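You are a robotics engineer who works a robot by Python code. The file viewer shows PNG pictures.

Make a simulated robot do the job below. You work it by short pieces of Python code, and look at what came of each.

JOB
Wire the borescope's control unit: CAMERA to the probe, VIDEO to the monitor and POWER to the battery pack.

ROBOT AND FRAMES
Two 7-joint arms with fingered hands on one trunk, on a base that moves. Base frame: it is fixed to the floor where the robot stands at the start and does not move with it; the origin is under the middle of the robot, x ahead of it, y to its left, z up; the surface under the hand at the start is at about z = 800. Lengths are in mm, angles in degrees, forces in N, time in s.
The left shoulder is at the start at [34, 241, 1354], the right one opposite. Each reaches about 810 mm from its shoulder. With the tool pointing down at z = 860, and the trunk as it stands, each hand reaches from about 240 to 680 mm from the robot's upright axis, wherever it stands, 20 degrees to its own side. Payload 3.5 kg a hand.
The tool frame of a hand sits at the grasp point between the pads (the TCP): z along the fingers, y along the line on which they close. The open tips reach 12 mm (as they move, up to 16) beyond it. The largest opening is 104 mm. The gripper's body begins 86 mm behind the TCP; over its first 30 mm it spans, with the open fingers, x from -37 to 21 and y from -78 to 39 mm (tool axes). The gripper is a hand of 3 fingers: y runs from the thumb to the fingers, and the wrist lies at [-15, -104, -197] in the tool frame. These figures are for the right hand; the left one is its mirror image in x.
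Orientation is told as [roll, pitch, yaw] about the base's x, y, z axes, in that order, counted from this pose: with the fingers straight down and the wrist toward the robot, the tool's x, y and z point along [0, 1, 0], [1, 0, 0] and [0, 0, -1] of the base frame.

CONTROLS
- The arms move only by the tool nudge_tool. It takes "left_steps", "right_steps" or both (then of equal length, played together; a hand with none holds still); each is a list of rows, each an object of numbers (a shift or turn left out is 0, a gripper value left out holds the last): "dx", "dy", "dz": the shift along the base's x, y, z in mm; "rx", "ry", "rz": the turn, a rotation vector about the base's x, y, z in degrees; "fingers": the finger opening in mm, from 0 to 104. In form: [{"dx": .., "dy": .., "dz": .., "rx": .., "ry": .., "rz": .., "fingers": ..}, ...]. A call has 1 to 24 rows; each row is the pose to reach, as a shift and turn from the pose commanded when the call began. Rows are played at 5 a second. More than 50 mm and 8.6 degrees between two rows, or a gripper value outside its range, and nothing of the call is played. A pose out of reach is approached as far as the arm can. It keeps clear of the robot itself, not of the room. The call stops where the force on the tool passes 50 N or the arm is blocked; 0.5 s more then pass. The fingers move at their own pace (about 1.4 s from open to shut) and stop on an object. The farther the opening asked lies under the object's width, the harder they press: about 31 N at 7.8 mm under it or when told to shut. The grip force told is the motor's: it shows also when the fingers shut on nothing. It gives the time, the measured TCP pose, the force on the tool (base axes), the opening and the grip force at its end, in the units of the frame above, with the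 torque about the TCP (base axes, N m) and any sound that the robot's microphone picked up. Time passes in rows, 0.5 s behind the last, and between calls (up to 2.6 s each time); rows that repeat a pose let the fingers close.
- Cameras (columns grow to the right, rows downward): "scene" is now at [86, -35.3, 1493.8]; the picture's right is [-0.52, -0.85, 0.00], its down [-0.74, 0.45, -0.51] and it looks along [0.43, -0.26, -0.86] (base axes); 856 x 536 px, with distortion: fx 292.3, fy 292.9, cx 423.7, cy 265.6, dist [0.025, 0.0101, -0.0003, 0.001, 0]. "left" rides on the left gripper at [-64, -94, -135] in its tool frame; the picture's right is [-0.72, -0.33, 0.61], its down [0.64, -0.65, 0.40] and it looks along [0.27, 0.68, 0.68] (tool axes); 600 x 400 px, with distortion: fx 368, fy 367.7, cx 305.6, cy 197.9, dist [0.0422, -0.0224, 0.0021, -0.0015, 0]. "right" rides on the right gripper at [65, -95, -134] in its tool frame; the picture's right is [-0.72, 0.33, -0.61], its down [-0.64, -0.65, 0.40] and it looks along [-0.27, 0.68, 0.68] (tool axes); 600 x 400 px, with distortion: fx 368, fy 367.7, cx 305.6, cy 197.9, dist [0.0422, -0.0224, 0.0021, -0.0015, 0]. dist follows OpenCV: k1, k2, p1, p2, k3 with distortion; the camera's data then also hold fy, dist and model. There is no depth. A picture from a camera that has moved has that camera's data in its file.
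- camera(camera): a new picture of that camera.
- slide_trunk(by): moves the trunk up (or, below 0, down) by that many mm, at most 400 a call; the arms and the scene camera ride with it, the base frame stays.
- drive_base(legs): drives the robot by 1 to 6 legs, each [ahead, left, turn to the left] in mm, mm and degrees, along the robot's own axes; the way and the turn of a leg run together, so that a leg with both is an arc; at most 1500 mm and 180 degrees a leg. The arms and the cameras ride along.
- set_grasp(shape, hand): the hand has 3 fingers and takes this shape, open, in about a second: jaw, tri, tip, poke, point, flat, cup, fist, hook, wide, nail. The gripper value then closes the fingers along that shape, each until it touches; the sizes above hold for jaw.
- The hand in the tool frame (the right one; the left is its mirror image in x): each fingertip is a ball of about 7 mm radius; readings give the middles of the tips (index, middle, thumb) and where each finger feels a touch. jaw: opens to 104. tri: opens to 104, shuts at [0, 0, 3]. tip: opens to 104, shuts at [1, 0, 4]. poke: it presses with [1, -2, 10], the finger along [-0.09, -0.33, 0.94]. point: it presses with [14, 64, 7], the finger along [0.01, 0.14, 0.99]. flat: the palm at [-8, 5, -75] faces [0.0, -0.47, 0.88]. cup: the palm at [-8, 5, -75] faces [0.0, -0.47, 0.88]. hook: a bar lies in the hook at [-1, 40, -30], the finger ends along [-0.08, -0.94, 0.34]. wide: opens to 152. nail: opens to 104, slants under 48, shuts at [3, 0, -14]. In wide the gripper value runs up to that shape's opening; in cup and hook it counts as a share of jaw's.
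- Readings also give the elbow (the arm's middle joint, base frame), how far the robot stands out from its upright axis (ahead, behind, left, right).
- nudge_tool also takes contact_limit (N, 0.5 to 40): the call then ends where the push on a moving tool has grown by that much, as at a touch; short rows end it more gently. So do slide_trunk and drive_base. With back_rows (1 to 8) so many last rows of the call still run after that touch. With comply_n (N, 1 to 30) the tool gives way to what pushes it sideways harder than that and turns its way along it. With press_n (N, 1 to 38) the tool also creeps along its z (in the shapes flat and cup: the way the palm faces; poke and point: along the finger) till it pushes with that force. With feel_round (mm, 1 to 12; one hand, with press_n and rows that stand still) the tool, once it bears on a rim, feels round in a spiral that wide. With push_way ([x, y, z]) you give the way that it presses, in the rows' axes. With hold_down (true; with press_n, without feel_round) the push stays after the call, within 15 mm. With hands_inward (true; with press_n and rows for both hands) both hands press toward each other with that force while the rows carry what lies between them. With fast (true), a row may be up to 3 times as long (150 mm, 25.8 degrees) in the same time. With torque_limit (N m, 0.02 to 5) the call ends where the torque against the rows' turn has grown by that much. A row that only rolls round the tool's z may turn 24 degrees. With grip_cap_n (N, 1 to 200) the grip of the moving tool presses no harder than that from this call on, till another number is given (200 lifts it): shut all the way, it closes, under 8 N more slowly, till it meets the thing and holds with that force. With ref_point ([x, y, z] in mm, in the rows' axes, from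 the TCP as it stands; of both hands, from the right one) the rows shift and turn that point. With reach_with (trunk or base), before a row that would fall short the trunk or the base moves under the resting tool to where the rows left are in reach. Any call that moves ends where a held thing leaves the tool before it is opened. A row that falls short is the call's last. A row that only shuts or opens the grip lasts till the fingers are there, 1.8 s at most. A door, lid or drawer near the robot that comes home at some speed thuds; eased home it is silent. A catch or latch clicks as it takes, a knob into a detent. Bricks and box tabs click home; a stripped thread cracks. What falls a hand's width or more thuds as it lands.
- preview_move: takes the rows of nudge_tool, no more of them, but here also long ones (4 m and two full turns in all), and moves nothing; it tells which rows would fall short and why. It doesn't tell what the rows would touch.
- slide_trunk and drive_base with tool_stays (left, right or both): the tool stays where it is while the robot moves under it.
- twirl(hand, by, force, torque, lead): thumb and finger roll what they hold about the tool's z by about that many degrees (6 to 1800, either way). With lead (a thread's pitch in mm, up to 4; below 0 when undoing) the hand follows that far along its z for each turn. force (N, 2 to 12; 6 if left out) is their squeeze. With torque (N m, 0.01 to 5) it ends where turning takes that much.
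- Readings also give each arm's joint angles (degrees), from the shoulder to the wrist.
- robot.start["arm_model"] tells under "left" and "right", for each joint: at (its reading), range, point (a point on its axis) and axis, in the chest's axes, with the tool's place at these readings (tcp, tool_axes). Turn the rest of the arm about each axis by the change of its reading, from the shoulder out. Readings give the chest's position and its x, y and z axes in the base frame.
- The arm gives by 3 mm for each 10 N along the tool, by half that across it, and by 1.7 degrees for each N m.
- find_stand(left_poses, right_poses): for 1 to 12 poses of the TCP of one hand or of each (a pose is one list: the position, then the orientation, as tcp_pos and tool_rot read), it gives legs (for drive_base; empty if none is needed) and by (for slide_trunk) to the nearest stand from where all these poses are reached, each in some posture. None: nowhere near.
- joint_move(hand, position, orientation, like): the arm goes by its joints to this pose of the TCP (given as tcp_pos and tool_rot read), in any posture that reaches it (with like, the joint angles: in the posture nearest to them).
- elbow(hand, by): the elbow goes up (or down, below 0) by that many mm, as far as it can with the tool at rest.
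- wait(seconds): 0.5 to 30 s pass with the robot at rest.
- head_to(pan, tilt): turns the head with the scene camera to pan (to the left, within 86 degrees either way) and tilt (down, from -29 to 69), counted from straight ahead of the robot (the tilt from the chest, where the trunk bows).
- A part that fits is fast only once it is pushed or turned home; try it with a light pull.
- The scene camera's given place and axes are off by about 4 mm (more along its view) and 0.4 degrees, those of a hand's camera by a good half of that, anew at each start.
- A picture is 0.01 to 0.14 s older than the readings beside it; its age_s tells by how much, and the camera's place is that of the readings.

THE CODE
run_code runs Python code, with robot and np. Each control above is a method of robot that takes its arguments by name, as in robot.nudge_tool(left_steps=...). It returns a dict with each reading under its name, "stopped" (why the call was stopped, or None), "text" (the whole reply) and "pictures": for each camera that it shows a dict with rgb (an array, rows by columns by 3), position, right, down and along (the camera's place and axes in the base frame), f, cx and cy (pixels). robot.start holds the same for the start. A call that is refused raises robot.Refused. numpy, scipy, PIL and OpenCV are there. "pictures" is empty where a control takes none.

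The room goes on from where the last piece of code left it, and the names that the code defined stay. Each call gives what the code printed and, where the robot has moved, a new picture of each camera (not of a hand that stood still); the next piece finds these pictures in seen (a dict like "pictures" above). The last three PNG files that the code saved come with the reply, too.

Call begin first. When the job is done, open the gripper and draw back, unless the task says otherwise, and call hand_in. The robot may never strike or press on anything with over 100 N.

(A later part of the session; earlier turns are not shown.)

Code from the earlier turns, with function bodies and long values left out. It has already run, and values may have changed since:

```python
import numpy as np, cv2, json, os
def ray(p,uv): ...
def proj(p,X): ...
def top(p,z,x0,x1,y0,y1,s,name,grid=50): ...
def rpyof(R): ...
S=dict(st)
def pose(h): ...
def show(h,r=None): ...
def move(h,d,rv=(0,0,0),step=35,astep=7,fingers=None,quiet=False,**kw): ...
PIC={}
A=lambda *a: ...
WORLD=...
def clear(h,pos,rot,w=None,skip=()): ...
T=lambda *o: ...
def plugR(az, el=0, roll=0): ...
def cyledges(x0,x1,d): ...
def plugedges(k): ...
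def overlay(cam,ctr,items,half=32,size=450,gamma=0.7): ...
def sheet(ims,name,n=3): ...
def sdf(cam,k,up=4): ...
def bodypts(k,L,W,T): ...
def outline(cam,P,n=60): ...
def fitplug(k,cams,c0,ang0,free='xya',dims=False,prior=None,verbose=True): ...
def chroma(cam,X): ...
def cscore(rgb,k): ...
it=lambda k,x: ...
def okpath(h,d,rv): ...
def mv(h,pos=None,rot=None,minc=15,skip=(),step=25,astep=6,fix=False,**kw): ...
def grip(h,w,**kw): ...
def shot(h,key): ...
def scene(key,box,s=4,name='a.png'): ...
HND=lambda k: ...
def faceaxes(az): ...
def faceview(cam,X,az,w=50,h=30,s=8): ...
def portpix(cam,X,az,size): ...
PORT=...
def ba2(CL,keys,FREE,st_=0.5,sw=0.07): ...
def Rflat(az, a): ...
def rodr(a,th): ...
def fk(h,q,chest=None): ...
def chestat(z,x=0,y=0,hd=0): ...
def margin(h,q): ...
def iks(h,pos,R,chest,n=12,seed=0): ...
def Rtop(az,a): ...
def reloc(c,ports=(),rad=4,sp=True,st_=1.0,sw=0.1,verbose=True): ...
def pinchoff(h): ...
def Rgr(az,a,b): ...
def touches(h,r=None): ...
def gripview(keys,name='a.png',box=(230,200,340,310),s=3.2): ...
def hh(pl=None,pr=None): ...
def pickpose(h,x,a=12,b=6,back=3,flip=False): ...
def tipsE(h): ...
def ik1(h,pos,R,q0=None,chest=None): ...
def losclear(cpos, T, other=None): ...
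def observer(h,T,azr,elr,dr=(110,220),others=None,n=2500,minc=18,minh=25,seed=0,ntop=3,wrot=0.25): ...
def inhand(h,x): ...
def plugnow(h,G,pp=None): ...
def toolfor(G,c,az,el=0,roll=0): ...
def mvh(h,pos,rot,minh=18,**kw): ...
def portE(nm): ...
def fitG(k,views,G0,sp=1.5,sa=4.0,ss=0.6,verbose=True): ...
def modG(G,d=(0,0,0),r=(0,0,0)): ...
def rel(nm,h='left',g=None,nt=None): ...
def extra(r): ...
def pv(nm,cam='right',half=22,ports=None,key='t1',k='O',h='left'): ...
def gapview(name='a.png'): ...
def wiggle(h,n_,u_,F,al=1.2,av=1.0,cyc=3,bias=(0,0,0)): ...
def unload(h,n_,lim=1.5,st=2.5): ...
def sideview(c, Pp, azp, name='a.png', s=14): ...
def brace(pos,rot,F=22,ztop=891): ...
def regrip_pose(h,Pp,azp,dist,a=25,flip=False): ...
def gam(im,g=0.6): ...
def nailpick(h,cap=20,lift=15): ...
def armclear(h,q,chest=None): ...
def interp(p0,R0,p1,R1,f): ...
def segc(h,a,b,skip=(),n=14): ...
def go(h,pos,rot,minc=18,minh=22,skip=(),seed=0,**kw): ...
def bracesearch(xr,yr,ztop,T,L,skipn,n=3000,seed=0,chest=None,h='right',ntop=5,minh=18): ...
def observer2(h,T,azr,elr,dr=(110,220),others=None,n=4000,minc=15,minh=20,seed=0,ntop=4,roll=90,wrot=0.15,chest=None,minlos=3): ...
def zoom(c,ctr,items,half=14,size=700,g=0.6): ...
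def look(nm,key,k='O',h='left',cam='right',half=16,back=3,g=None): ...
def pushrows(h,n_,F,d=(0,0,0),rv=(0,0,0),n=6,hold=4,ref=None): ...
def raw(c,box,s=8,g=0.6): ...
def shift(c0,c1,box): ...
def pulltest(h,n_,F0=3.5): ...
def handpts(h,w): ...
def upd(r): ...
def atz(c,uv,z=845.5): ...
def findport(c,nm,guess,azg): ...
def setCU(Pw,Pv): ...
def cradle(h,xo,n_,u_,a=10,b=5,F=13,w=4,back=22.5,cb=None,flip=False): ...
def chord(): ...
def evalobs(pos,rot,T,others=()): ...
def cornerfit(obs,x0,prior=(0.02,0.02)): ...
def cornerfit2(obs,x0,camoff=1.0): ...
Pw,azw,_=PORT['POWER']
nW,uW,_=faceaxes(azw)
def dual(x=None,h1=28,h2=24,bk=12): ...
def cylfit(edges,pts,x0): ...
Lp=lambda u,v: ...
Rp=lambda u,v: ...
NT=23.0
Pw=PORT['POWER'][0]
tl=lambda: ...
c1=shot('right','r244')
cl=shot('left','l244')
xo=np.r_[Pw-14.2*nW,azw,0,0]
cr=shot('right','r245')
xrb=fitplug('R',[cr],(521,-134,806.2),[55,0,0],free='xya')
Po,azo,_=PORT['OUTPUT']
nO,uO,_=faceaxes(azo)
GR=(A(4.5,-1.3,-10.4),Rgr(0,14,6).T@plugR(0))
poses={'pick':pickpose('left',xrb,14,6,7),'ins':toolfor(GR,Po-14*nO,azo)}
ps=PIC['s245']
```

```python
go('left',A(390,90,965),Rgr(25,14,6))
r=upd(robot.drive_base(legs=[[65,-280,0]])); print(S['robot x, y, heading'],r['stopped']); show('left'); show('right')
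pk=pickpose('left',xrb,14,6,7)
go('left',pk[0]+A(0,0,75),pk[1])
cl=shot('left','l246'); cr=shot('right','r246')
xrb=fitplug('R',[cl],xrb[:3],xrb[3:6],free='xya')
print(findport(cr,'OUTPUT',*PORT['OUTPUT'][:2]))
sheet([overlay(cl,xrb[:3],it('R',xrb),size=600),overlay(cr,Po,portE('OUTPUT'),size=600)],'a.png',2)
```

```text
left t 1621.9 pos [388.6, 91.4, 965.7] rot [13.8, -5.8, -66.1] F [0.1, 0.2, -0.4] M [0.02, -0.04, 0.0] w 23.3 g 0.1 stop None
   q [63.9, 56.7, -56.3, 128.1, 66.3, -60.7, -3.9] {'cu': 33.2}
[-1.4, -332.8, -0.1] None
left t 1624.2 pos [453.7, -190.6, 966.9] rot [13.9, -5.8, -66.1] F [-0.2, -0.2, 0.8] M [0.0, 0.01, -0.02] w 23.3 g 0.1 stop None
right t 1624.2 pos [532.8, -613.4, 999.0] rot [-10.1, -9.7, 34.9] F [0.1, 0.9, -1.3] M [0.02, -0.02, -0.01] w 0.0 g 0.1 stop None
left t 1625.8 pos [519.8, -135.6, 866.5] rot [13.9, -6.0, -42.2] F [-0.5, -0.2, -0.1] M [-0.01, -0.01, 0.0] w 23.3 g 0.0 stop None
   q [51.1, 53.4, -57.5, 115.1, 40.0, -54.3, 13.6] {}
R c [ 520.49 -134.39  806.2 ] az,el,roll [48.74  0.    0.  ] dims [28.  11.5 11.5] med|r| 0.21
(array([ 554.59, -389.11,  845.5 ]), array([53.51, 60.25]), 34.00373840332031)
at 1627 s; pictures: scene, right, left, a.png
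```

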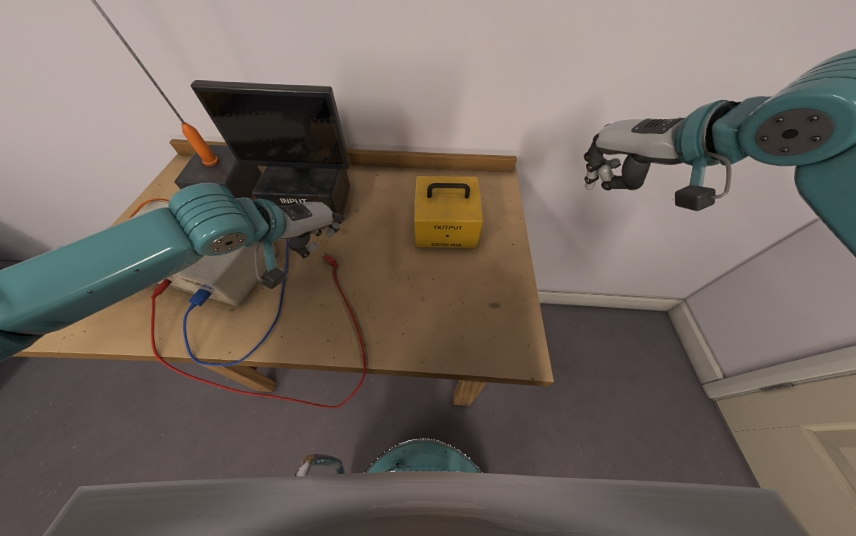

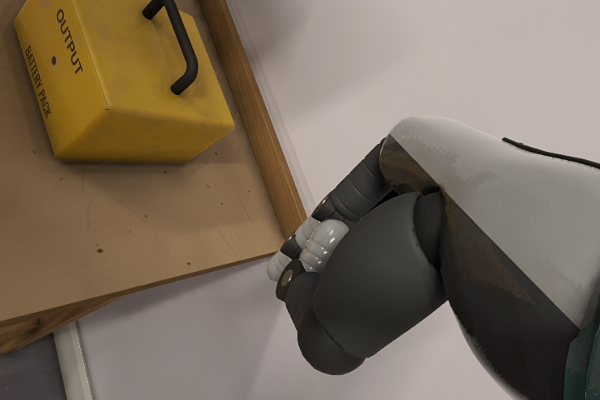

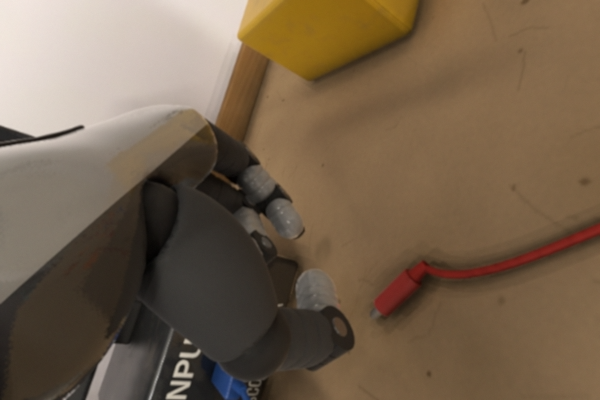

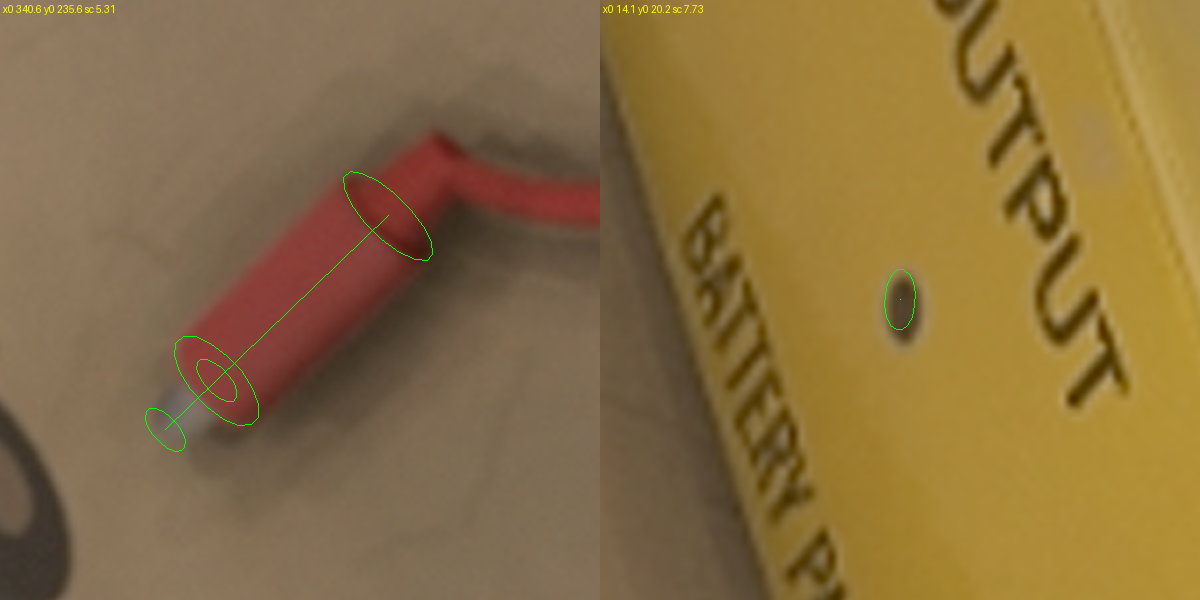

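```python
PORT['OUTPUT']=(A(554.6,-389.0,845.5),azo,PORT['OUTPUT'][2]); Po=PORT['OUTPUT'][0]
top(cr,891,520,680,-480,-300,4,'b.png',grid=20)
pk=pickpose('left',xrb,19,6,7); print(clear('left',*pk,23)['table'])
mvh('left',pk[0]+A(0,0,18),pk[1],step=8,minc=5,fix=True)
pg=nailpick('left',cap=16,lift=25)
G=(pg[1].T@(xrb[:3]-pg[0]),pg[1].T@plugR(xrb[3])); print(pg[0],rpyof(pg[1]),G[0])
cl=shot('left','l247'); x=plugnow('left',G); print(x)
sheet([overlay(cl,x[:3],it('R',x),size=600),overlay(cl,x[:3],[],size=600)],'a.png',2)
```

```text
-2.8
left t 1628.7 pos [522.6, -136.0, 813.4] rot [19.3, -5.5, -43.2] F [-0.3, -0.2, 0.4] M [0.02, 0.0, 0.0] w 23.3 g 0.0 stop None
   q [45.4, 49.7, -59.8, 110.5, 27.3, -50.2, 14.4] {'table': 15.2}
left t 1631.7 pos [523.4, -137.5, 796.4] rot [19.3, -5.5, -43.2] F [-0.2, 0.0, 0.9] M [0.03, 0.02, -0.01] w 23.2 g 0.1 stop stopped in row 10 (left hand): the force on the tool changed by as much as was asked; the commanded pose now lies on the row's line, as far along as the tool got
[None, None, [-7.5, -22.3, -8.5]] [None, None, array([ 500.1, -129.1,  799.8])]
left t 1633.5 pos [523.0, -136.3, 797.7] rot [19.2, -5.6, -43.2] F [-0.1, 0.0, 2.5] M [-0.01, 0.05, 0.02] w 6.6 g 5.0 stop None
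   tips [[-2.7, 8.6, -13.1], [9.3, -3.3, -55.2], [-2.7, -12.8, -15.0]] [[-2.0, 4.0, -10.6], None, [-1.8, -7.4, -11.3]]
[array([ 521.6, -142.3,  807.4]), None, array([ 513.2, -134.5,  807. ])]
left t 1634.4 pos [524.6, -135.0, 795.8] rot [19.3, -5.6, -43.2] F [1.1, 0.5, 3.7] M [-0.09, 0.01, 0.01] w 5.0 g 16.0 stop None
   tips [[-8.4, 7.6, -13.6], [8.2, -3.5, -58.2], [-1.3, -12.6, -16.1]] [[-8.8, 3.9, -10.2], None, [-4.2, -8.2, -12.4]]
[array([ 519. , -145.7,  802.9]), None, array([ 512.4, -134.6,  805.3])]
left t 1635.9 pos [522.3, -134.5, 819.7] rot [19.1, -5.5, -43.1] F [0.1, 0.1, -0.3] M [0.01, 0.0, 0.02] w 4.8 g 15.8 stop None
[[-4.4, 7.8, -13.9], [9.2, -2.6, -58.7], [-3.2, -11.8, -14.9]] [[-2.3, 4.0, -12.2], None, [-2.7, -6.6, -11.6]]
[ 524.6 -135.   795.8] [ 19.3  -5.6 -43.2] [  1.29  -2.38 -10.87]
[ 518.33 -133.79  829.91   48.82   -0.2     0.11]
at 1639 s; pictures: scene, left, b.png, a.png
```

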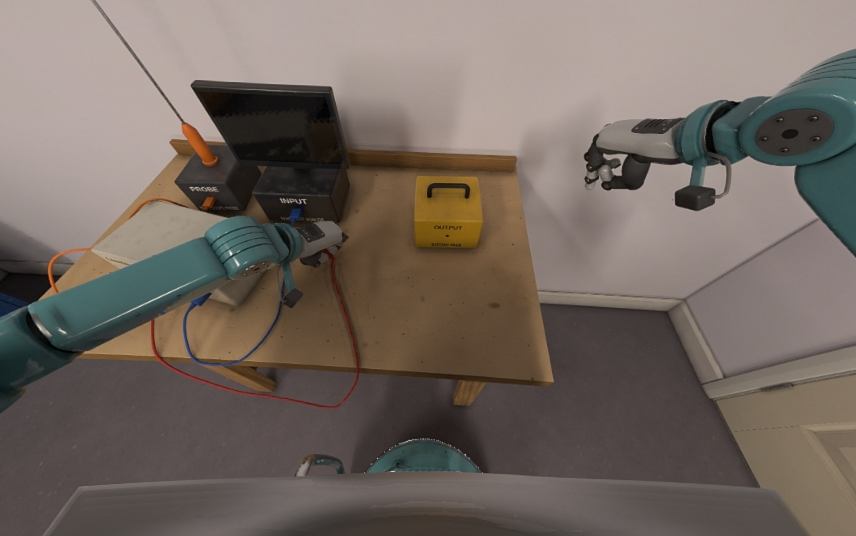

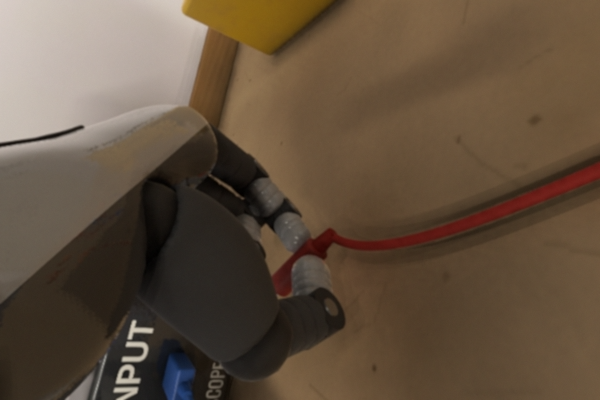

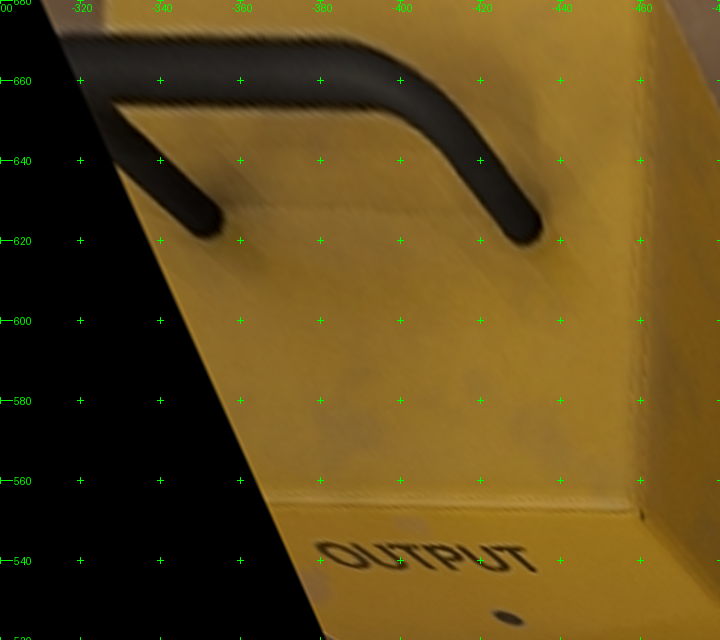

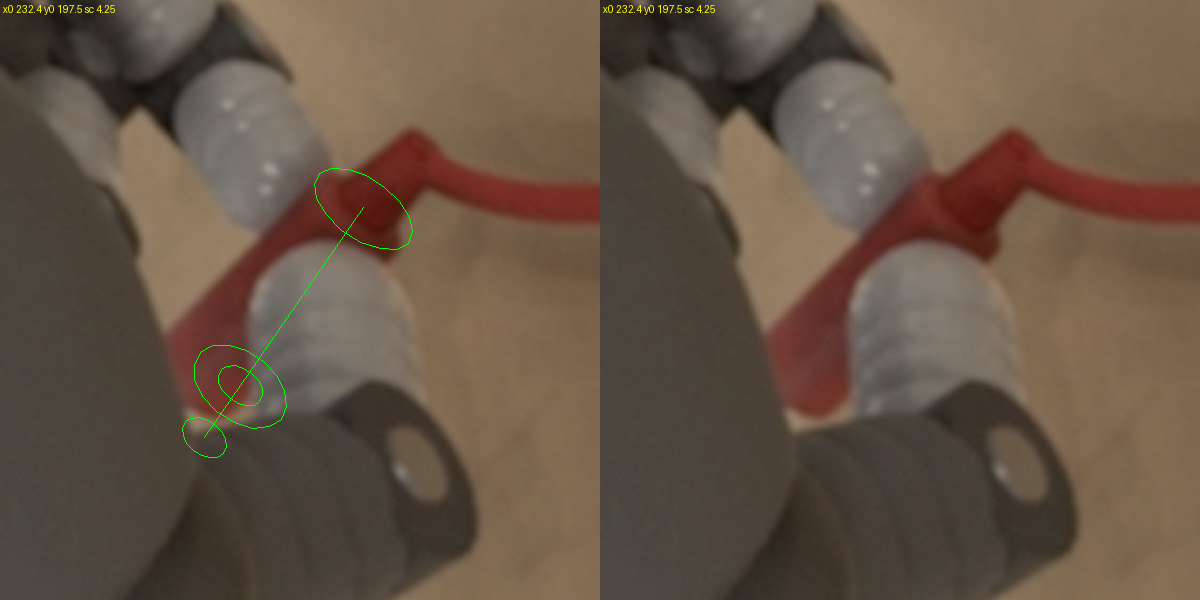

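```python
grip('left',0,grip_cap_n=10)
azo=-1.6; PORT['OUTPUT']=(Po,azo,PORT['OUTPUT'][2]); nO,uO,_=faceaxes(azo)
evalobs(A(614,-512,860),[-5,-30,48],Po)
go('right',A(614,-512,860),[-5,-30,48],contact_limit=4)
G=(A(4.3,-1.5,-10.6),Rgr(0,10,6).T@plugR(-2))
for c,az in (((520,-230,850),25),((505,-330,850),5),(Po-(NT+20)*nO,azo)):
    r=mvh('left',*toolfor(G,c,az),step=10,astep=4,contact_limit=2.5); print(S['left_touch'])
    if r['stopped']: break
upd(robot.wait(seconds=1))
cl=shot('left','l248'); cr=shot('right','r248'); x=plugnow('left',G); rel('OUTPUT'); print(S['left_touch'],S['left_fingertips'],S['left_gripper_force'])
print(findport(cr,'OUTPUT',Po,azo))
NM='OUTPUT'
def dual(x=None,h1=28,h2=24,bk=12):
    x=plugnow('left',G) if x is None else x
    sheet([overlay(cl,x[:3],it('R',x)+portE(NM),half=h1,size=600),overlay(cr,Po-bk*nO,it('R',x)+portE(NM),half=h2,size=600),overlay(cl,x[:3],[],half=h1,size=600),overlay(cr,Po-bk*nO,[],half=h2,size=600)],'a.png',2)
dual(h2=36,bk=28)
```

```text
left t 1639.6 pos [522.4, -134.4, 819.5] rot [19.1, -5.5, -43.1] F [0.0, -0.5, -0.3] M [0.0, 0.02, -0.01] w 5.1 g 10.5 stop None
   tips [[-4.4, 7.8, -13.9], [9.2, -2.6, -58.7], [-1.4, -13.5, -14.4]] [[-2.5, 2.9, -12.9], None, [-1.8, -8.4, -12.2]]
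[ 614. -512.  860.] cam [ 459. -569.  923.] uv [97. 70.] az 62 el -21 d 218 cl 33.8 hh [] ik 0.0 60
right t 1647.6 pos [616.1, -510.7, 860.6] rot [-5.2, -30.0, 48.0] F [0.2, 0.3, -0.6] M [0.03, -0.02, 0.0] w 0.0 g 0.1 stop None
   q [40.0, 35.6, -34.0, 84.0, 80.1, -34.1, -43.3] {'bat': 33.8}
left t 1652.2 pos [521.5, -234.2, 840.4] rot [10.2, -6.1, -64.3] F [0.0, -0.5, 0.9] M [0.01, -0.02, -0.01] w 4.9 g 9.8 stop None
   q [57.7, 40.6, -65.2, 101.6, 58.9, -47.7, -12.9] {'table': 23.0}
[[-2.6, 5.0, -11.9], None, [-1.9, -7.2, -11.9]]
left t 1656.8 pos [501.0, -333.6, 839.0] rot [9.9, -5.8, -84.0] F [-0.2, 0.0, 0.9] M [-0.01, 0.0, -0.03] w 4.9 g 10.1 stop None
   q [63.2, 26.8, -70.6, 91.9, 71.1, -50.1, -31.9] {'bat': 21.8}
[[-3.4, 4.6, -11.9], None, [-1.6, -6.9, -11.6]]
left t 1659.6 pos [510.0, -389.9, 833.0] rot [10.3, -5.6, -90.6] F [-1.0, 0.1, 0.0] M [0.01, -0.01, -0.01] w 4.9 g 10.0 stop None
   q [65.3, 15.7, -71.5, 79.7, 75.4, -51.1, -41.4] {'table': 38.8, 'bat': 23.8}
[[-3.1, 4.6, -12.5], None, [-1.7, -6.7, -11.7]]
   tip in/left/up [-19.57   0.52  -1.51] daz,el,roll [0.07 0.24 0.21] F in/left/up [ 0.47  0.91 -0.9 ]
[[-2.8, 4.3, -11.8], None, [-2.3, -7.3, -12.4]] [[-4.4, 7.8, -13.9], [9.2, -2.6, -58.7], [-1.8, -12.9, -15.2]] 9.8
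(array([ 555.02, -388.79,  845.5 ]), array([90.28, 75.12]), 19.668428421020508)
at 1662 s; pictures: scene, right, left, a.png
```

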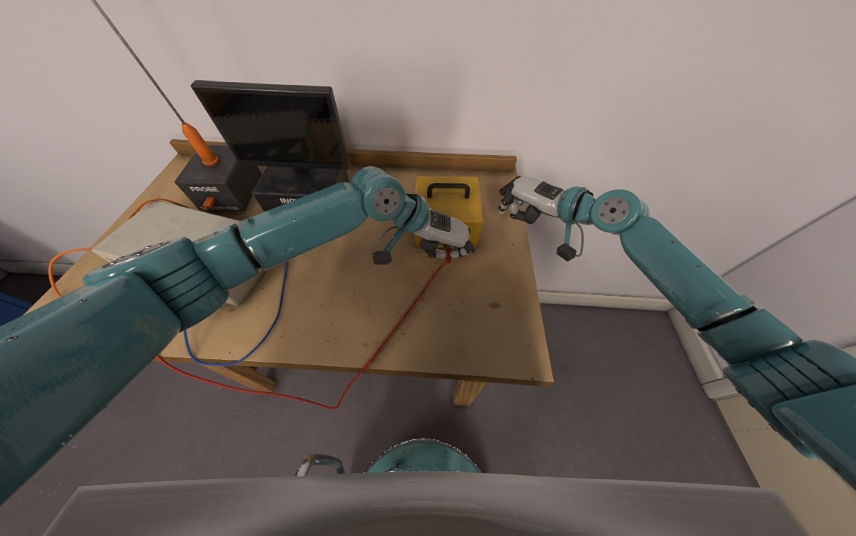

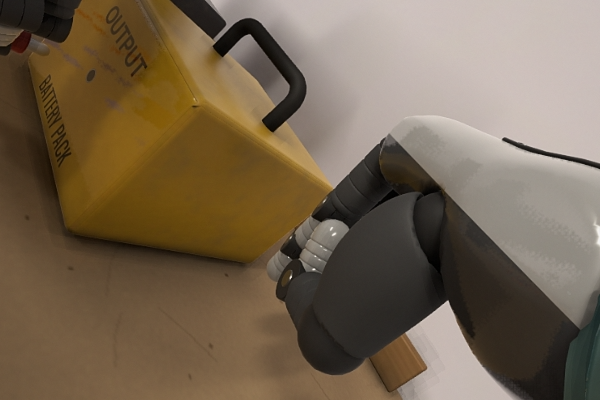

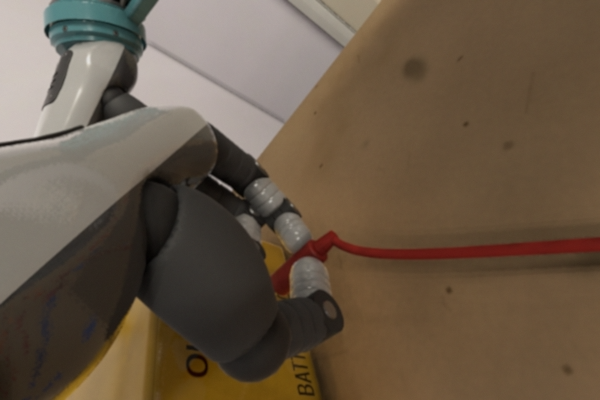

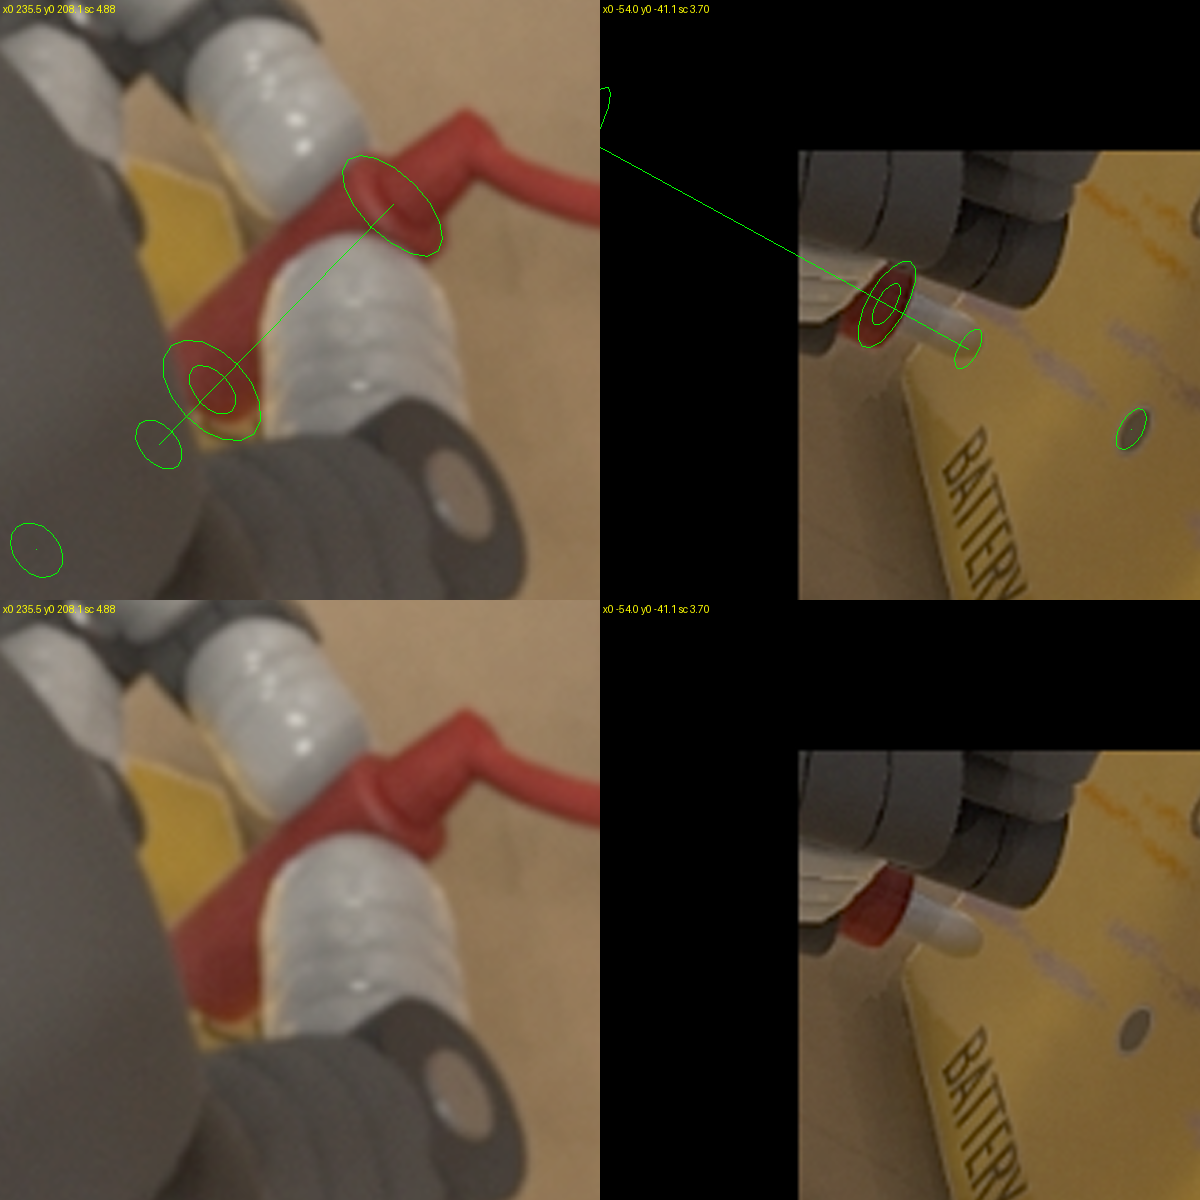

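```python
Lp=lambda u,v:A(235.5+u/4.88,208.1+v/4.88); Rp=lambda u,v:A(-54.0+(u-600)/3.70,-41.1+v/3.70)
E=[(cr,Rp(912,291),2.75),(cr,Rp(965,315),2.75),(cr,Rp(900,331),2.75),(cr,Rp(950,355),2.75),(cr,Rp(840,331),5.75),(cr,Rp(870,346),5.75),
   (cl,Lp(170,333),5.75),(cl,Lp(358,159),5.75),(cl,Lp(442,250),5.75)]
P=[(cr,23,Rp(975,346)),(cl,-14,Lp(398,204)),(cl,14,Lp(212,372))]
xf=cylfit(E,P,x); print(x,xf); G2=inhand('left',xf); print(G2[0]); rel('OUTPUT',g=G2)
PORT['OUTPUT']=(A(554.8,-388.9,845.5),azo,PORT['OUTPUT'][2]); Po=PORT['OUTPUT'][0]
G=G2
tp=toolfor(G,Po-(NT+3.0)*nO,azo); print(rpyof(tp[1]),{k:v for k,v in clear('left',*tp).items() if v<50})
mvh('left',*tp,step=3,astep=2,skip=('bat',),minc=8,contact_limit=3,fix=True)
upd(robot.wait(seconds=1))
cl=shot('left','l249'); cr=shot('right','r249'); rel('OUTPUT'); print(S['left_touch'],S['left_fingertips'],S['left_gripper_force'])
dual(h2=18,bk=6)
o=proj(cr,[Po,Po+nO,Po-uO,Po+A(0,0,1)]); print(o[0],o[1:]-o[0])
```

```text
res [-0.8 -0.1 -0.4 -0.6 -0.3 -0.1 -0.4 -0.4 -0.4 -0.4 -0.3  0.3 -0.1 -0.7  0.8]
[ 512.06 -387.32  843.89   -1.53    0.24    0.21] [ 511.71 -387.77  843.93   -2.77    3.44    0.  ]
[  3.96  -1.04 -10.65]
   tip in/left/up [-19.95  -0.44  -0.19] daz,el,roll [-1.17  3.44 -0.  ] F in/left/up [ 0.47  0.91 -0.9 ]
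[  6.85  -5.56 -89.1 ] {'table': 39.2, 'bat': 1.3}
left t 1664.3 pos [526.6, -390.9, 834.2] rot [6.9, -5.7, -89.2] F [-0.3, 0.5, -0.5] M [0.0, -0.04, -0.01] w 5.0 g 9.7 stop None
   q [66.7, 12.5, -69.7, 71.5, 80.6, -53.7, -45.8] {'table': 37.2}
   tip in/left/up [-2.58 -0.48 -0.48] daz,el,roll [-0.1   0.06 -0.14] F in/left/up [ 0.01 -0.3  -0.2 ]
[[-3.0, 4.0, -11.9], None, [-1.9, -7.6, -12.2]] [[-4.4, 7.8, -13.9], [9.2, -2.6, -58.7], [-1.8, -12.9, -15.2]] 9.9
[89.89 75.02] [[ 1.93  1.08]
 [-0.4  -1.15]
 [ 1.25 -1.39]]
at 1666 s; pictures: scene, left, a.png
```

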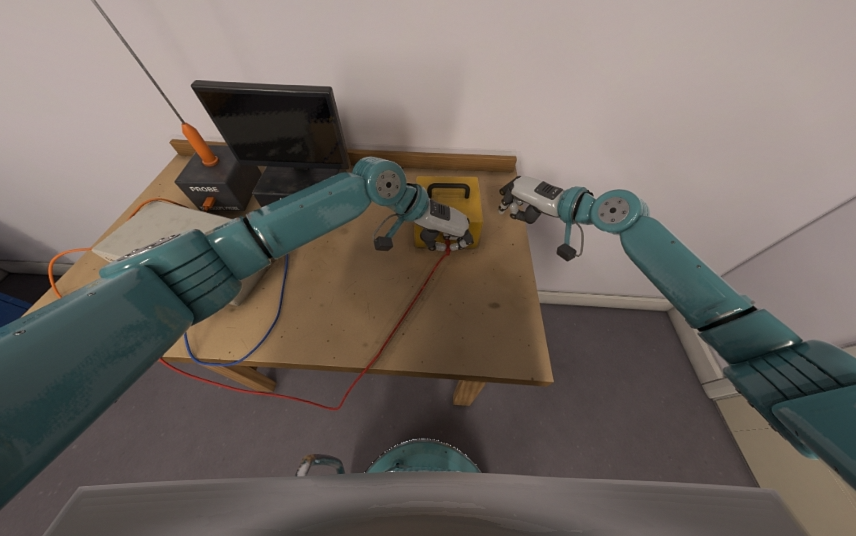

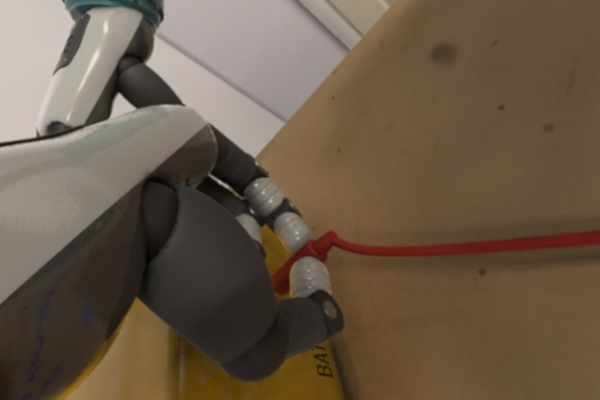

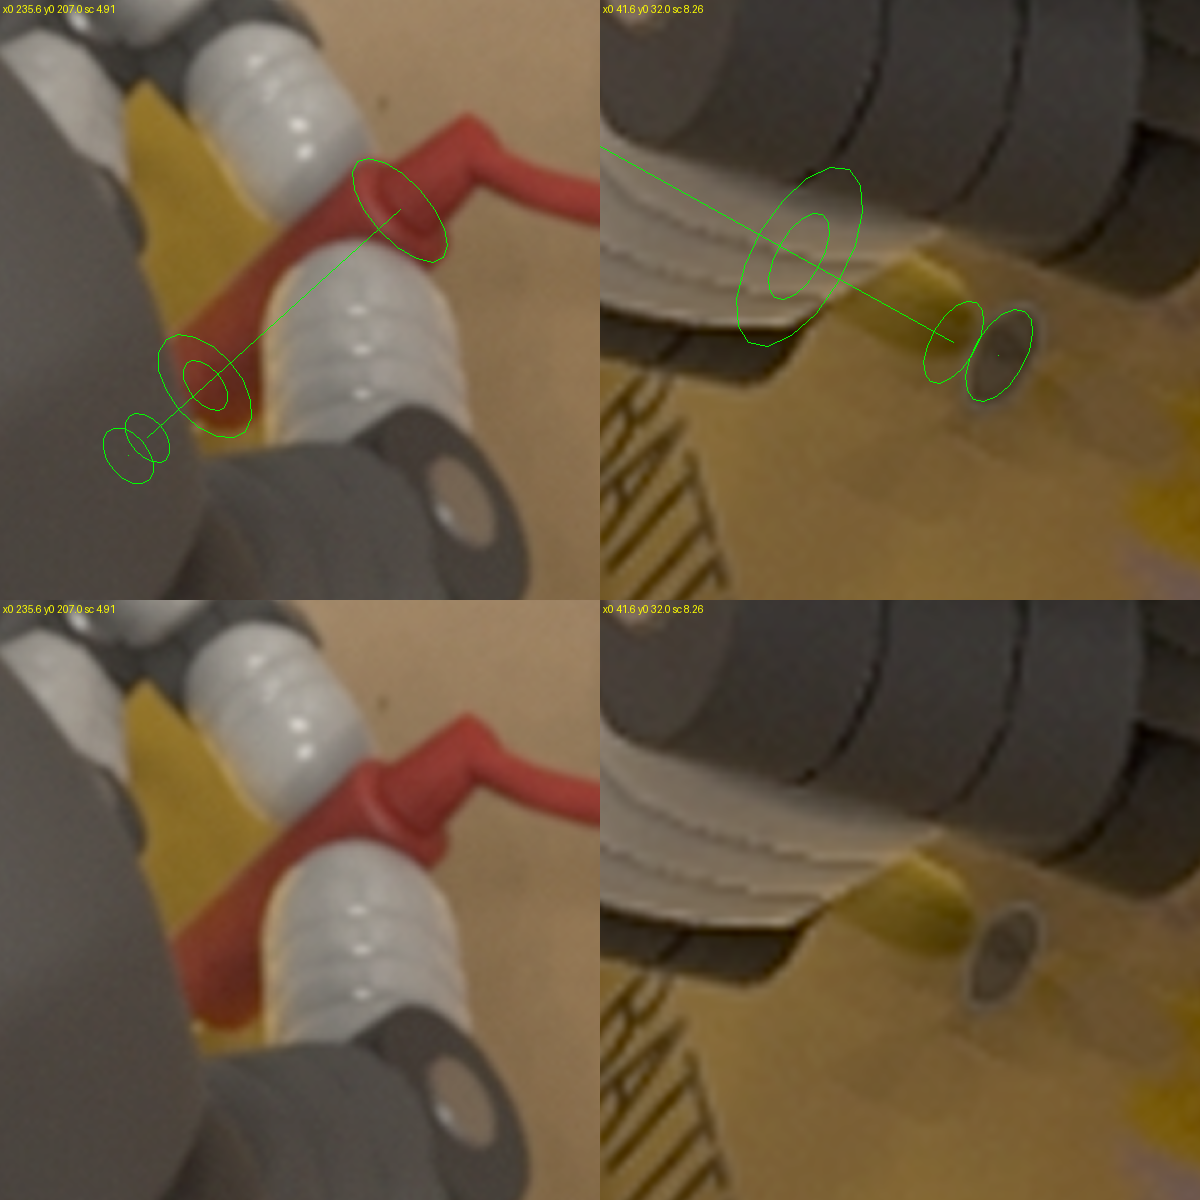

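```python
Rb=plugR(azo)
WORLD['bat']=(Po+51*nO+A(0,-1.5,0),A(51,69.5,45.5),Rb)
WORLD['handle']=(A(620,-391,912),A(14,48,24),Rb)
cur=pose('left')
ob=observer2('right',Po-3*nO,(azo+72,azo+79),(-32,-12),dr=(130,250),others=[cur,(cur[0]+A(-5,0,60),cur[1])],n=12000,minc=20,minh=28,ntop=8,wrot=0.3,seed=2)
```

```text
258 candidates
tcp [ 637. -504.  855.] rpy [  5. -23.  46.] az/el/d 74 -28 213 uv [46. 77.] cl 23.7 hh 105.8 q [ 52.  31. -40.  68.  88. -44. -44.]
tcp [ 630. -501.  847.] rpy [  5. -32.  47.] az/el/d 71 -19 211 uv [70. 79.] cl 20.6 hh 97.7 q [ 46.  30. -34.  68.  99. -41. -59.]
tcp [ 635. -504.  839.] rpy [  2. -35.  53.] az/el/d 74 -14 217 uv [88. 56.] cl 23.9 hh 101.5 q [ 47.  29. -34.  60. 109. -45. -75.]
tcp [ 638. -504.  855.] rpy [  1. -31.  54.] az/el/d 75 -20 220 uv [72. 69.] cl 23.6 hh 104.2 q [ 49.  29. -34.  63. 101. -47. -67.]
tcp [ 646. -506.  868.] rpy [-13. -40.  64.] az/el/d 75 -13 222 uv [62. 49.] cl 25.2 hh 102.8 q [ 46.  29. -32.  63. 116. -44. -90.]
tcp [ 633. -510.  845.] rpy [  9. -32.  47.] az/el/d 75 -18 226 uv [66. 81.] cl 29.4 hh 108.1 q [ 47.  27. -30.  60. 102. -49. -65.]
tcp [ 643. -503.  874.] rpy [ -1. -23.  53.] az/el/d 76 -31 223 uv [46. 78.] cl 22.2 hh 106.3 q [ 53.  28. -34.  68.  84. -51. -50.]
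tcp [ 640. -506.  868.] rpy [ -6. -20.  59.] az/el/d 76 -29 223 uv [89. 46.] cl 22.9 hh 98.1 q [ 53.  29. -35.  69.  81. -53. -54.]
at 1666 s; pictures: none, as the robot has not moved
```

```python
mvh('right',A(637,-507,855),[1,-31,54],step=8,astep=3,contact_limit=3)
upd(robot.wait(seconds=1)); c0=shot('right','r250')
r=move('left',9*nO,step=0.7,contact_limit=3.5); upd(robot.wait(seconds=0.5)); rel('OUTPUT')
cl=shot('left','l251'); cr=shot('right','r251'); print(S['left_touch'],S['left_fingertips'],S['left_gripper_force'])
sheet([overlay(c,Po-4*nO,portE('OUTPUT'),half=20,size=700) for c in (c0,cr)],'a.png',2)
```

```text
right t 1667.8 pos [636.2, -506.1, 855.4] rot [1.0, -31.1, 54.3] F [-0.8, 0.2, 0.0] M [-0.04, 0.01, 0.0] w 0.0 g 0.0 stop None
   q [48.0, 28.0, -30.6, 63.2, 98.8, -48.9, -67.0] {'table': 39.8, 'bat': 26.7}
left t 1672.3 pos [532.5, -390.0, 837.1] rot [6.9, -5.7, -89.3] F [-0.6, 0.7, -0.2] M [0.0, -0.02, 0.0] w 5.4 g 10.0 stop stopped in row 12 (left hand): the force on the tool changed by as much as was asked; the commanded pose now lies on the row's line, as far along as the tool got
   tip in/left/up [3.22 0.43 2.47] daz,el,roll [-0.21 -0.04 -0.14] F in/left/up [-0.67 -0.92 -1.  ]
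[[-2.4, 4.1, -10.7], None, [-2.3, -6.9, -12.6]] [[-4.4, 7.8, -13.9], [9.2, -2.6, -58.7], [-3.3, -12.8, -15.5]] 10.6
at 1674 s; pictures: scene, right, left, a.png
```

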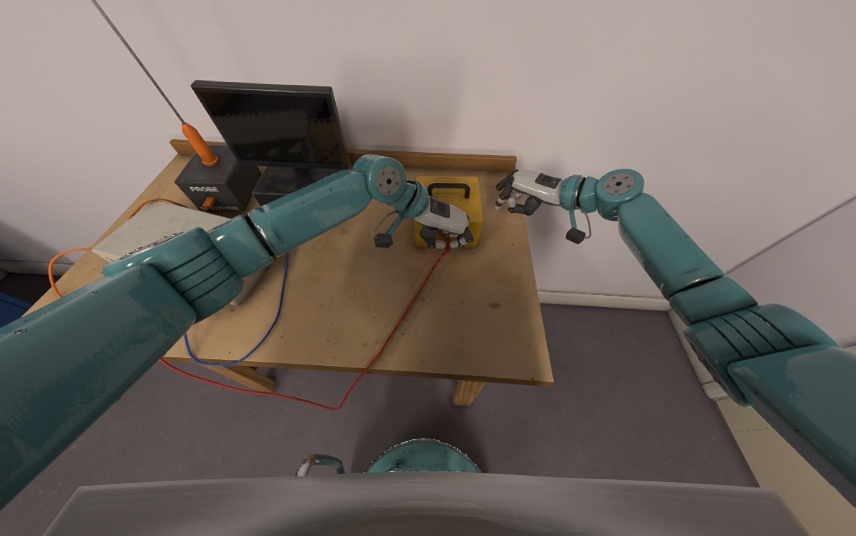

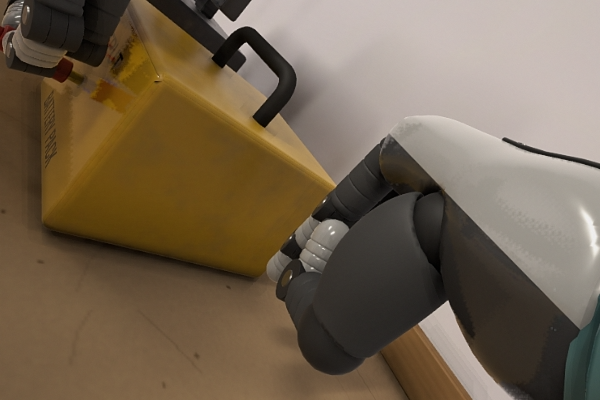

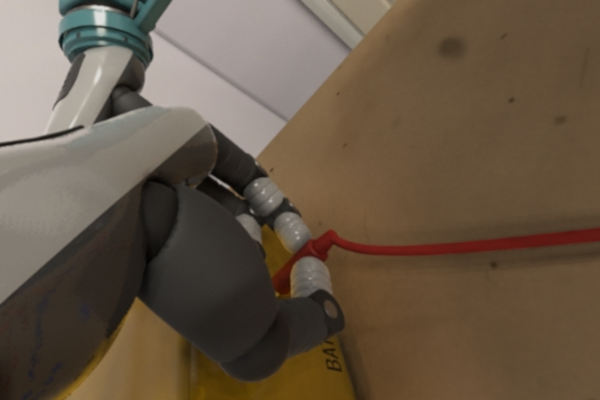

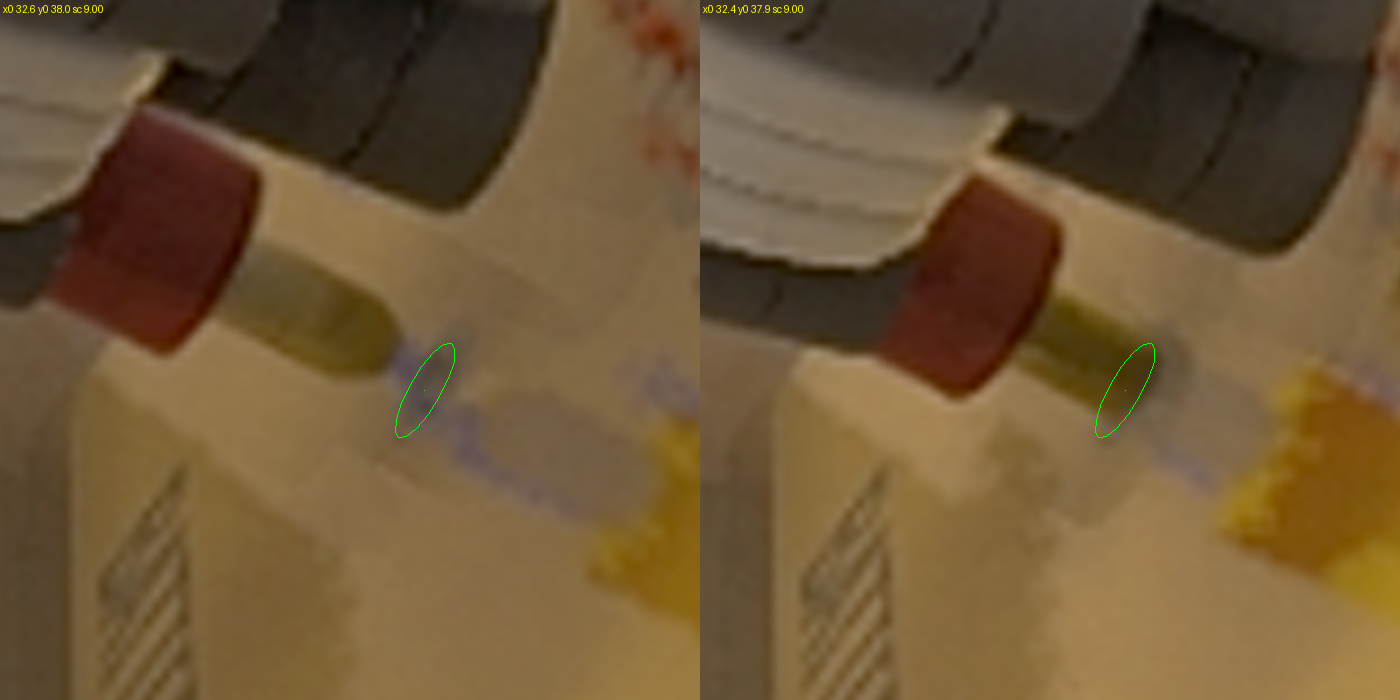

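```python
grip('left',0,grip_cap_n=16,press_n=3,push_way=[float(v) for v in nO])
r=wiggle('left',nO,uO,6,al=0.6,av=0.6,cyc=3,bias=(0,0,-0.5)); print(S['left_touch']); c0=shot('right','r252')
pushrows('left',nO,4,rv=7*uO,d=(0,0,-0.8),n=8,hold=4,ref=(-4.5,-3,-10.7)); print(S['left_touch'])
r=wiggle('left',nO,uO,8,al=0.6,av=0.6,cyc=2,bias=(0,0,-0.3)); print(S['left_touch'],S['left_fingertips'],S['left_gripper_force'])
cl=shot('left','l253'); cr=shot('right','r253')
sheet([overlay(c,Po-8*nO,portE('OUTPUT'),half=26,size=700) for c in (c0,cr)],'a.png',2)
```

```text
left t 1674.8 pos [532.4, -391.2, 835.5] rot [6.8, -5.7, -89.3] F [-3.8, -1.0, -0.6] M [0.04, -0.03, -0.03] w 4.5 g 14.2 stop None
   tips [[-4.4, 7.8, -13.9], [9.2, -2.6, -58.7], [-3.3, -12.8, -15.5]] [[-0.6, 3.3, -9.9], None, [-3.1, -7.8, -11.1]]
left t 1679.2 pos [538.4, -391.1, 834.5] rot [6.7, -5.8, -89.0] F [-4.7, -0.2, -0.6] M [0.03, -0.04, 0.02] w 4.1 g 16.2 stop None
   | stops so far: 1
[[-5.2, 3.7, -11.3], None, [-4.7, -7.8, -11.2]]
left t 1682.6 pos [538.4, -391.1, 835.0] rot [13.8, -6.1, -89.6] F [-2.6, -1.3, -1.4] M [0.02, -0.01, -0.02] w 4.1 g 16.1 stop None
   | stops so far: 1
[[-5.5, 2.5, -10.3], None, [-5.3, -8.1, -11.3]]
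left t 1685.9 pos [540.6, -391.7, 834.7] rot [13.6, -6.0, -89.7] F [-9.3, -0.8, -0.2] M [0.01, -0.06, -0.01] w 3.6 g 16.2 stop None
   | stops so far: 1
[[-1.0, 3.2, -8.6], None, [-4.0, -7.4, -9.3]] [[-2.6, 8.5, -12.3], [9.2, -2.6, -58.7], [-5.9, -11.9, -15.1]] 16.2
at 1687 s; pictures: scene, left, a.png
```

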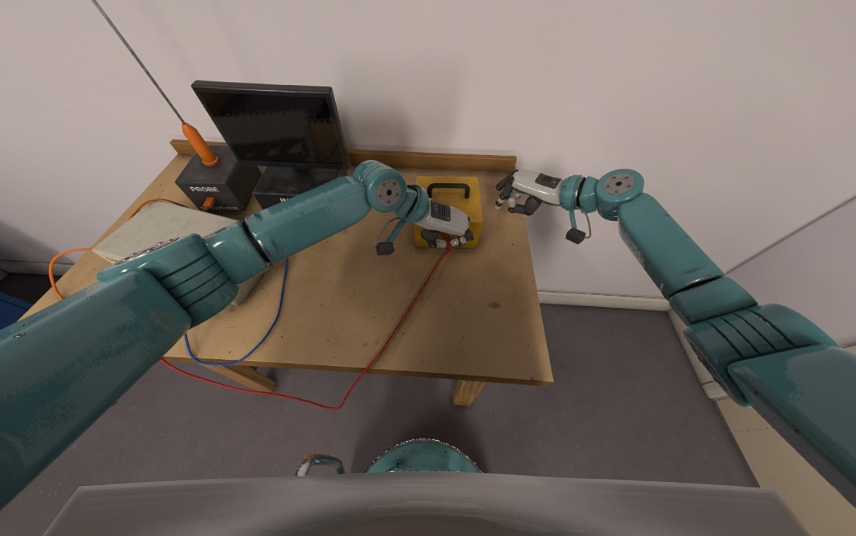

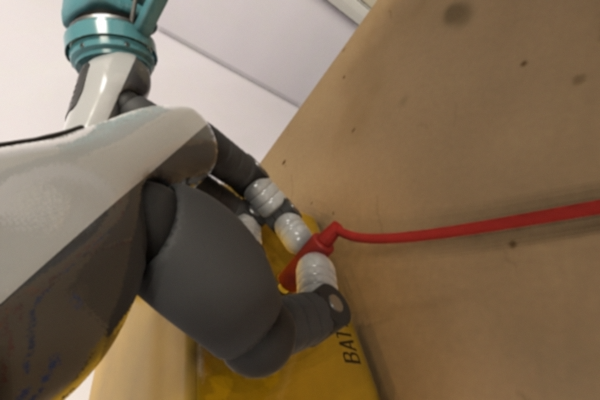

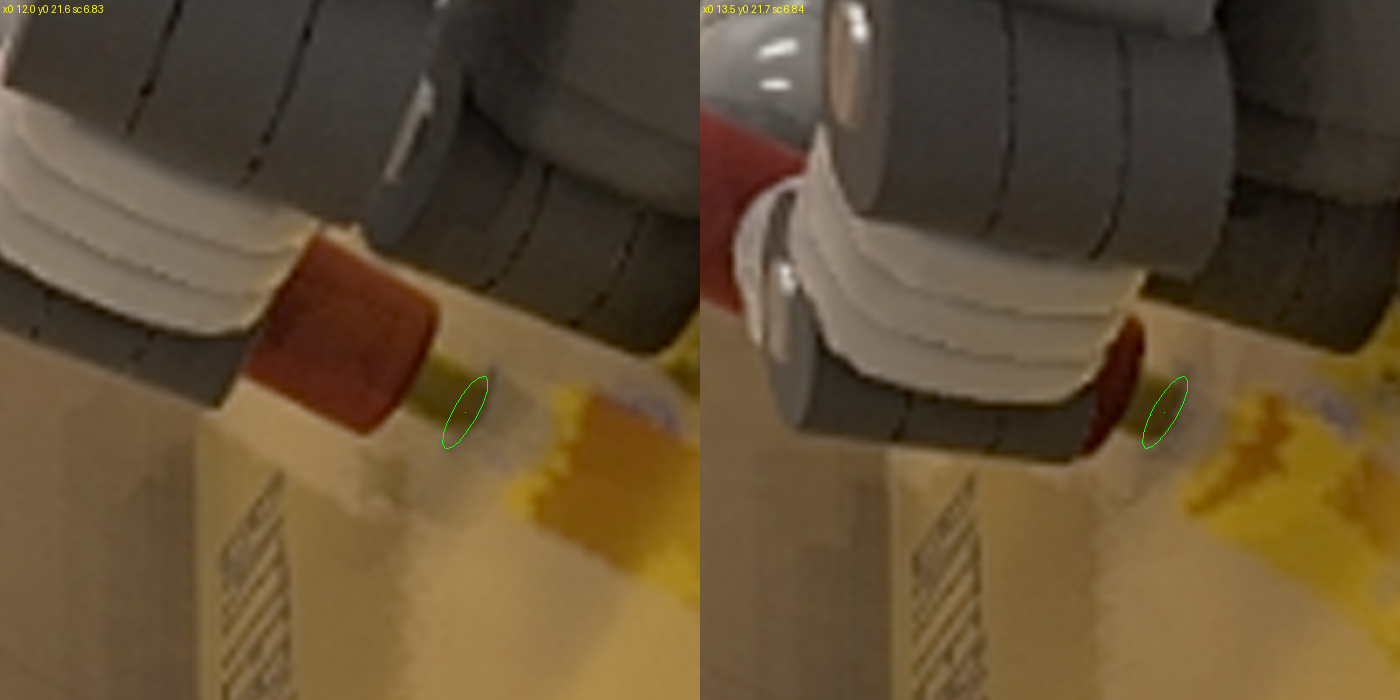

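```python
pushrows('left',nO,3,n=2,hold=8)
grip('left',0,grip_cap_n=8,press_n=2,push_way=[float(v) for v in nO])
grip('left',22); move('left',-6*nO,step=2,contact_limit=3)
c0=shot('right','r254'); c00=shot('left','l254')
Rg=Rgr(azo,12,6)
tg=Po-38*nO+A(0,0,-1.2)-Rg@A(-3.3,-1.8,-12.8)
mvh('left',tg,Rg,step=2.5,astep=2,skip=('bat',),contact_limit=3,fix=True)
c1=shot('right','r255'); c11=shot('left','l255')
xo=np.r_[Po-18*nO,azo,0,0]
sheet([overlay(c,Po-20*nO,it('R',xo),half=32,size=600) for c in (c00,c0,c11,c1)],'a.png',2)
```

```text
left t 1689.4 pos [539.5, -390.8, 834.4] rot [13.6, -6.1, -89.6] F [-3.9, 0.1, -0.8] M [-0.03, -0.01, 0.01] w 3.8 g 15.9 stop None
   | stops so far: 1
left t 1690.4 pos [539.5, -390.0, 834.9] rot [13.7, -6.1, -89.5] F [-3.1, 0.3, -1.5] M [0.0, -0.02, 0.03] w 4.5 g 8.8 stop None
   tips [[-4.4, 8.2, -13.7], [9.2, -2.6, -58.7], [-3.9, -13.4, -14.8]] [[-2.4, 2.7, -9.1], None, [-2.9, -7.7, -10.9]]
left t 1691.8 pos [540.0, -390.1, 834.8] rot [13.7, -6.1, -89.6] F [-0.5, -0.6, -0.6] M [0.01, 0.01, 0.02] w 22.7 g 0.0 stop None
   tips [[-3.4, 18.5, -14.3], [9.0, -4.8, -47.3], [-1.9, -19.0, -15.6]] None
left t 1692.9 pos [534.5, -390.2, 834.3] rot [13.7, -6.1, -89.6] F [0.9, 0.1, -0.3] M [0.0, 0.01, -0.01] w 22.7 g 0.1 stop None
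left t 1696.2 pos [522.1, -390.7, 831.8] rot [12.0, -5.7, -92.7] F [-1.4, 0.3, 0.0] M [-0.02, 0.01, -0.01] w 22.7 g 0.0 stop None
   q [65.2, 14.3, -70.1, 76.1, 77.1, -51.6, -47.5] {'table': 35.9}
at 1697 s; pictures: scene, left, a.png
```

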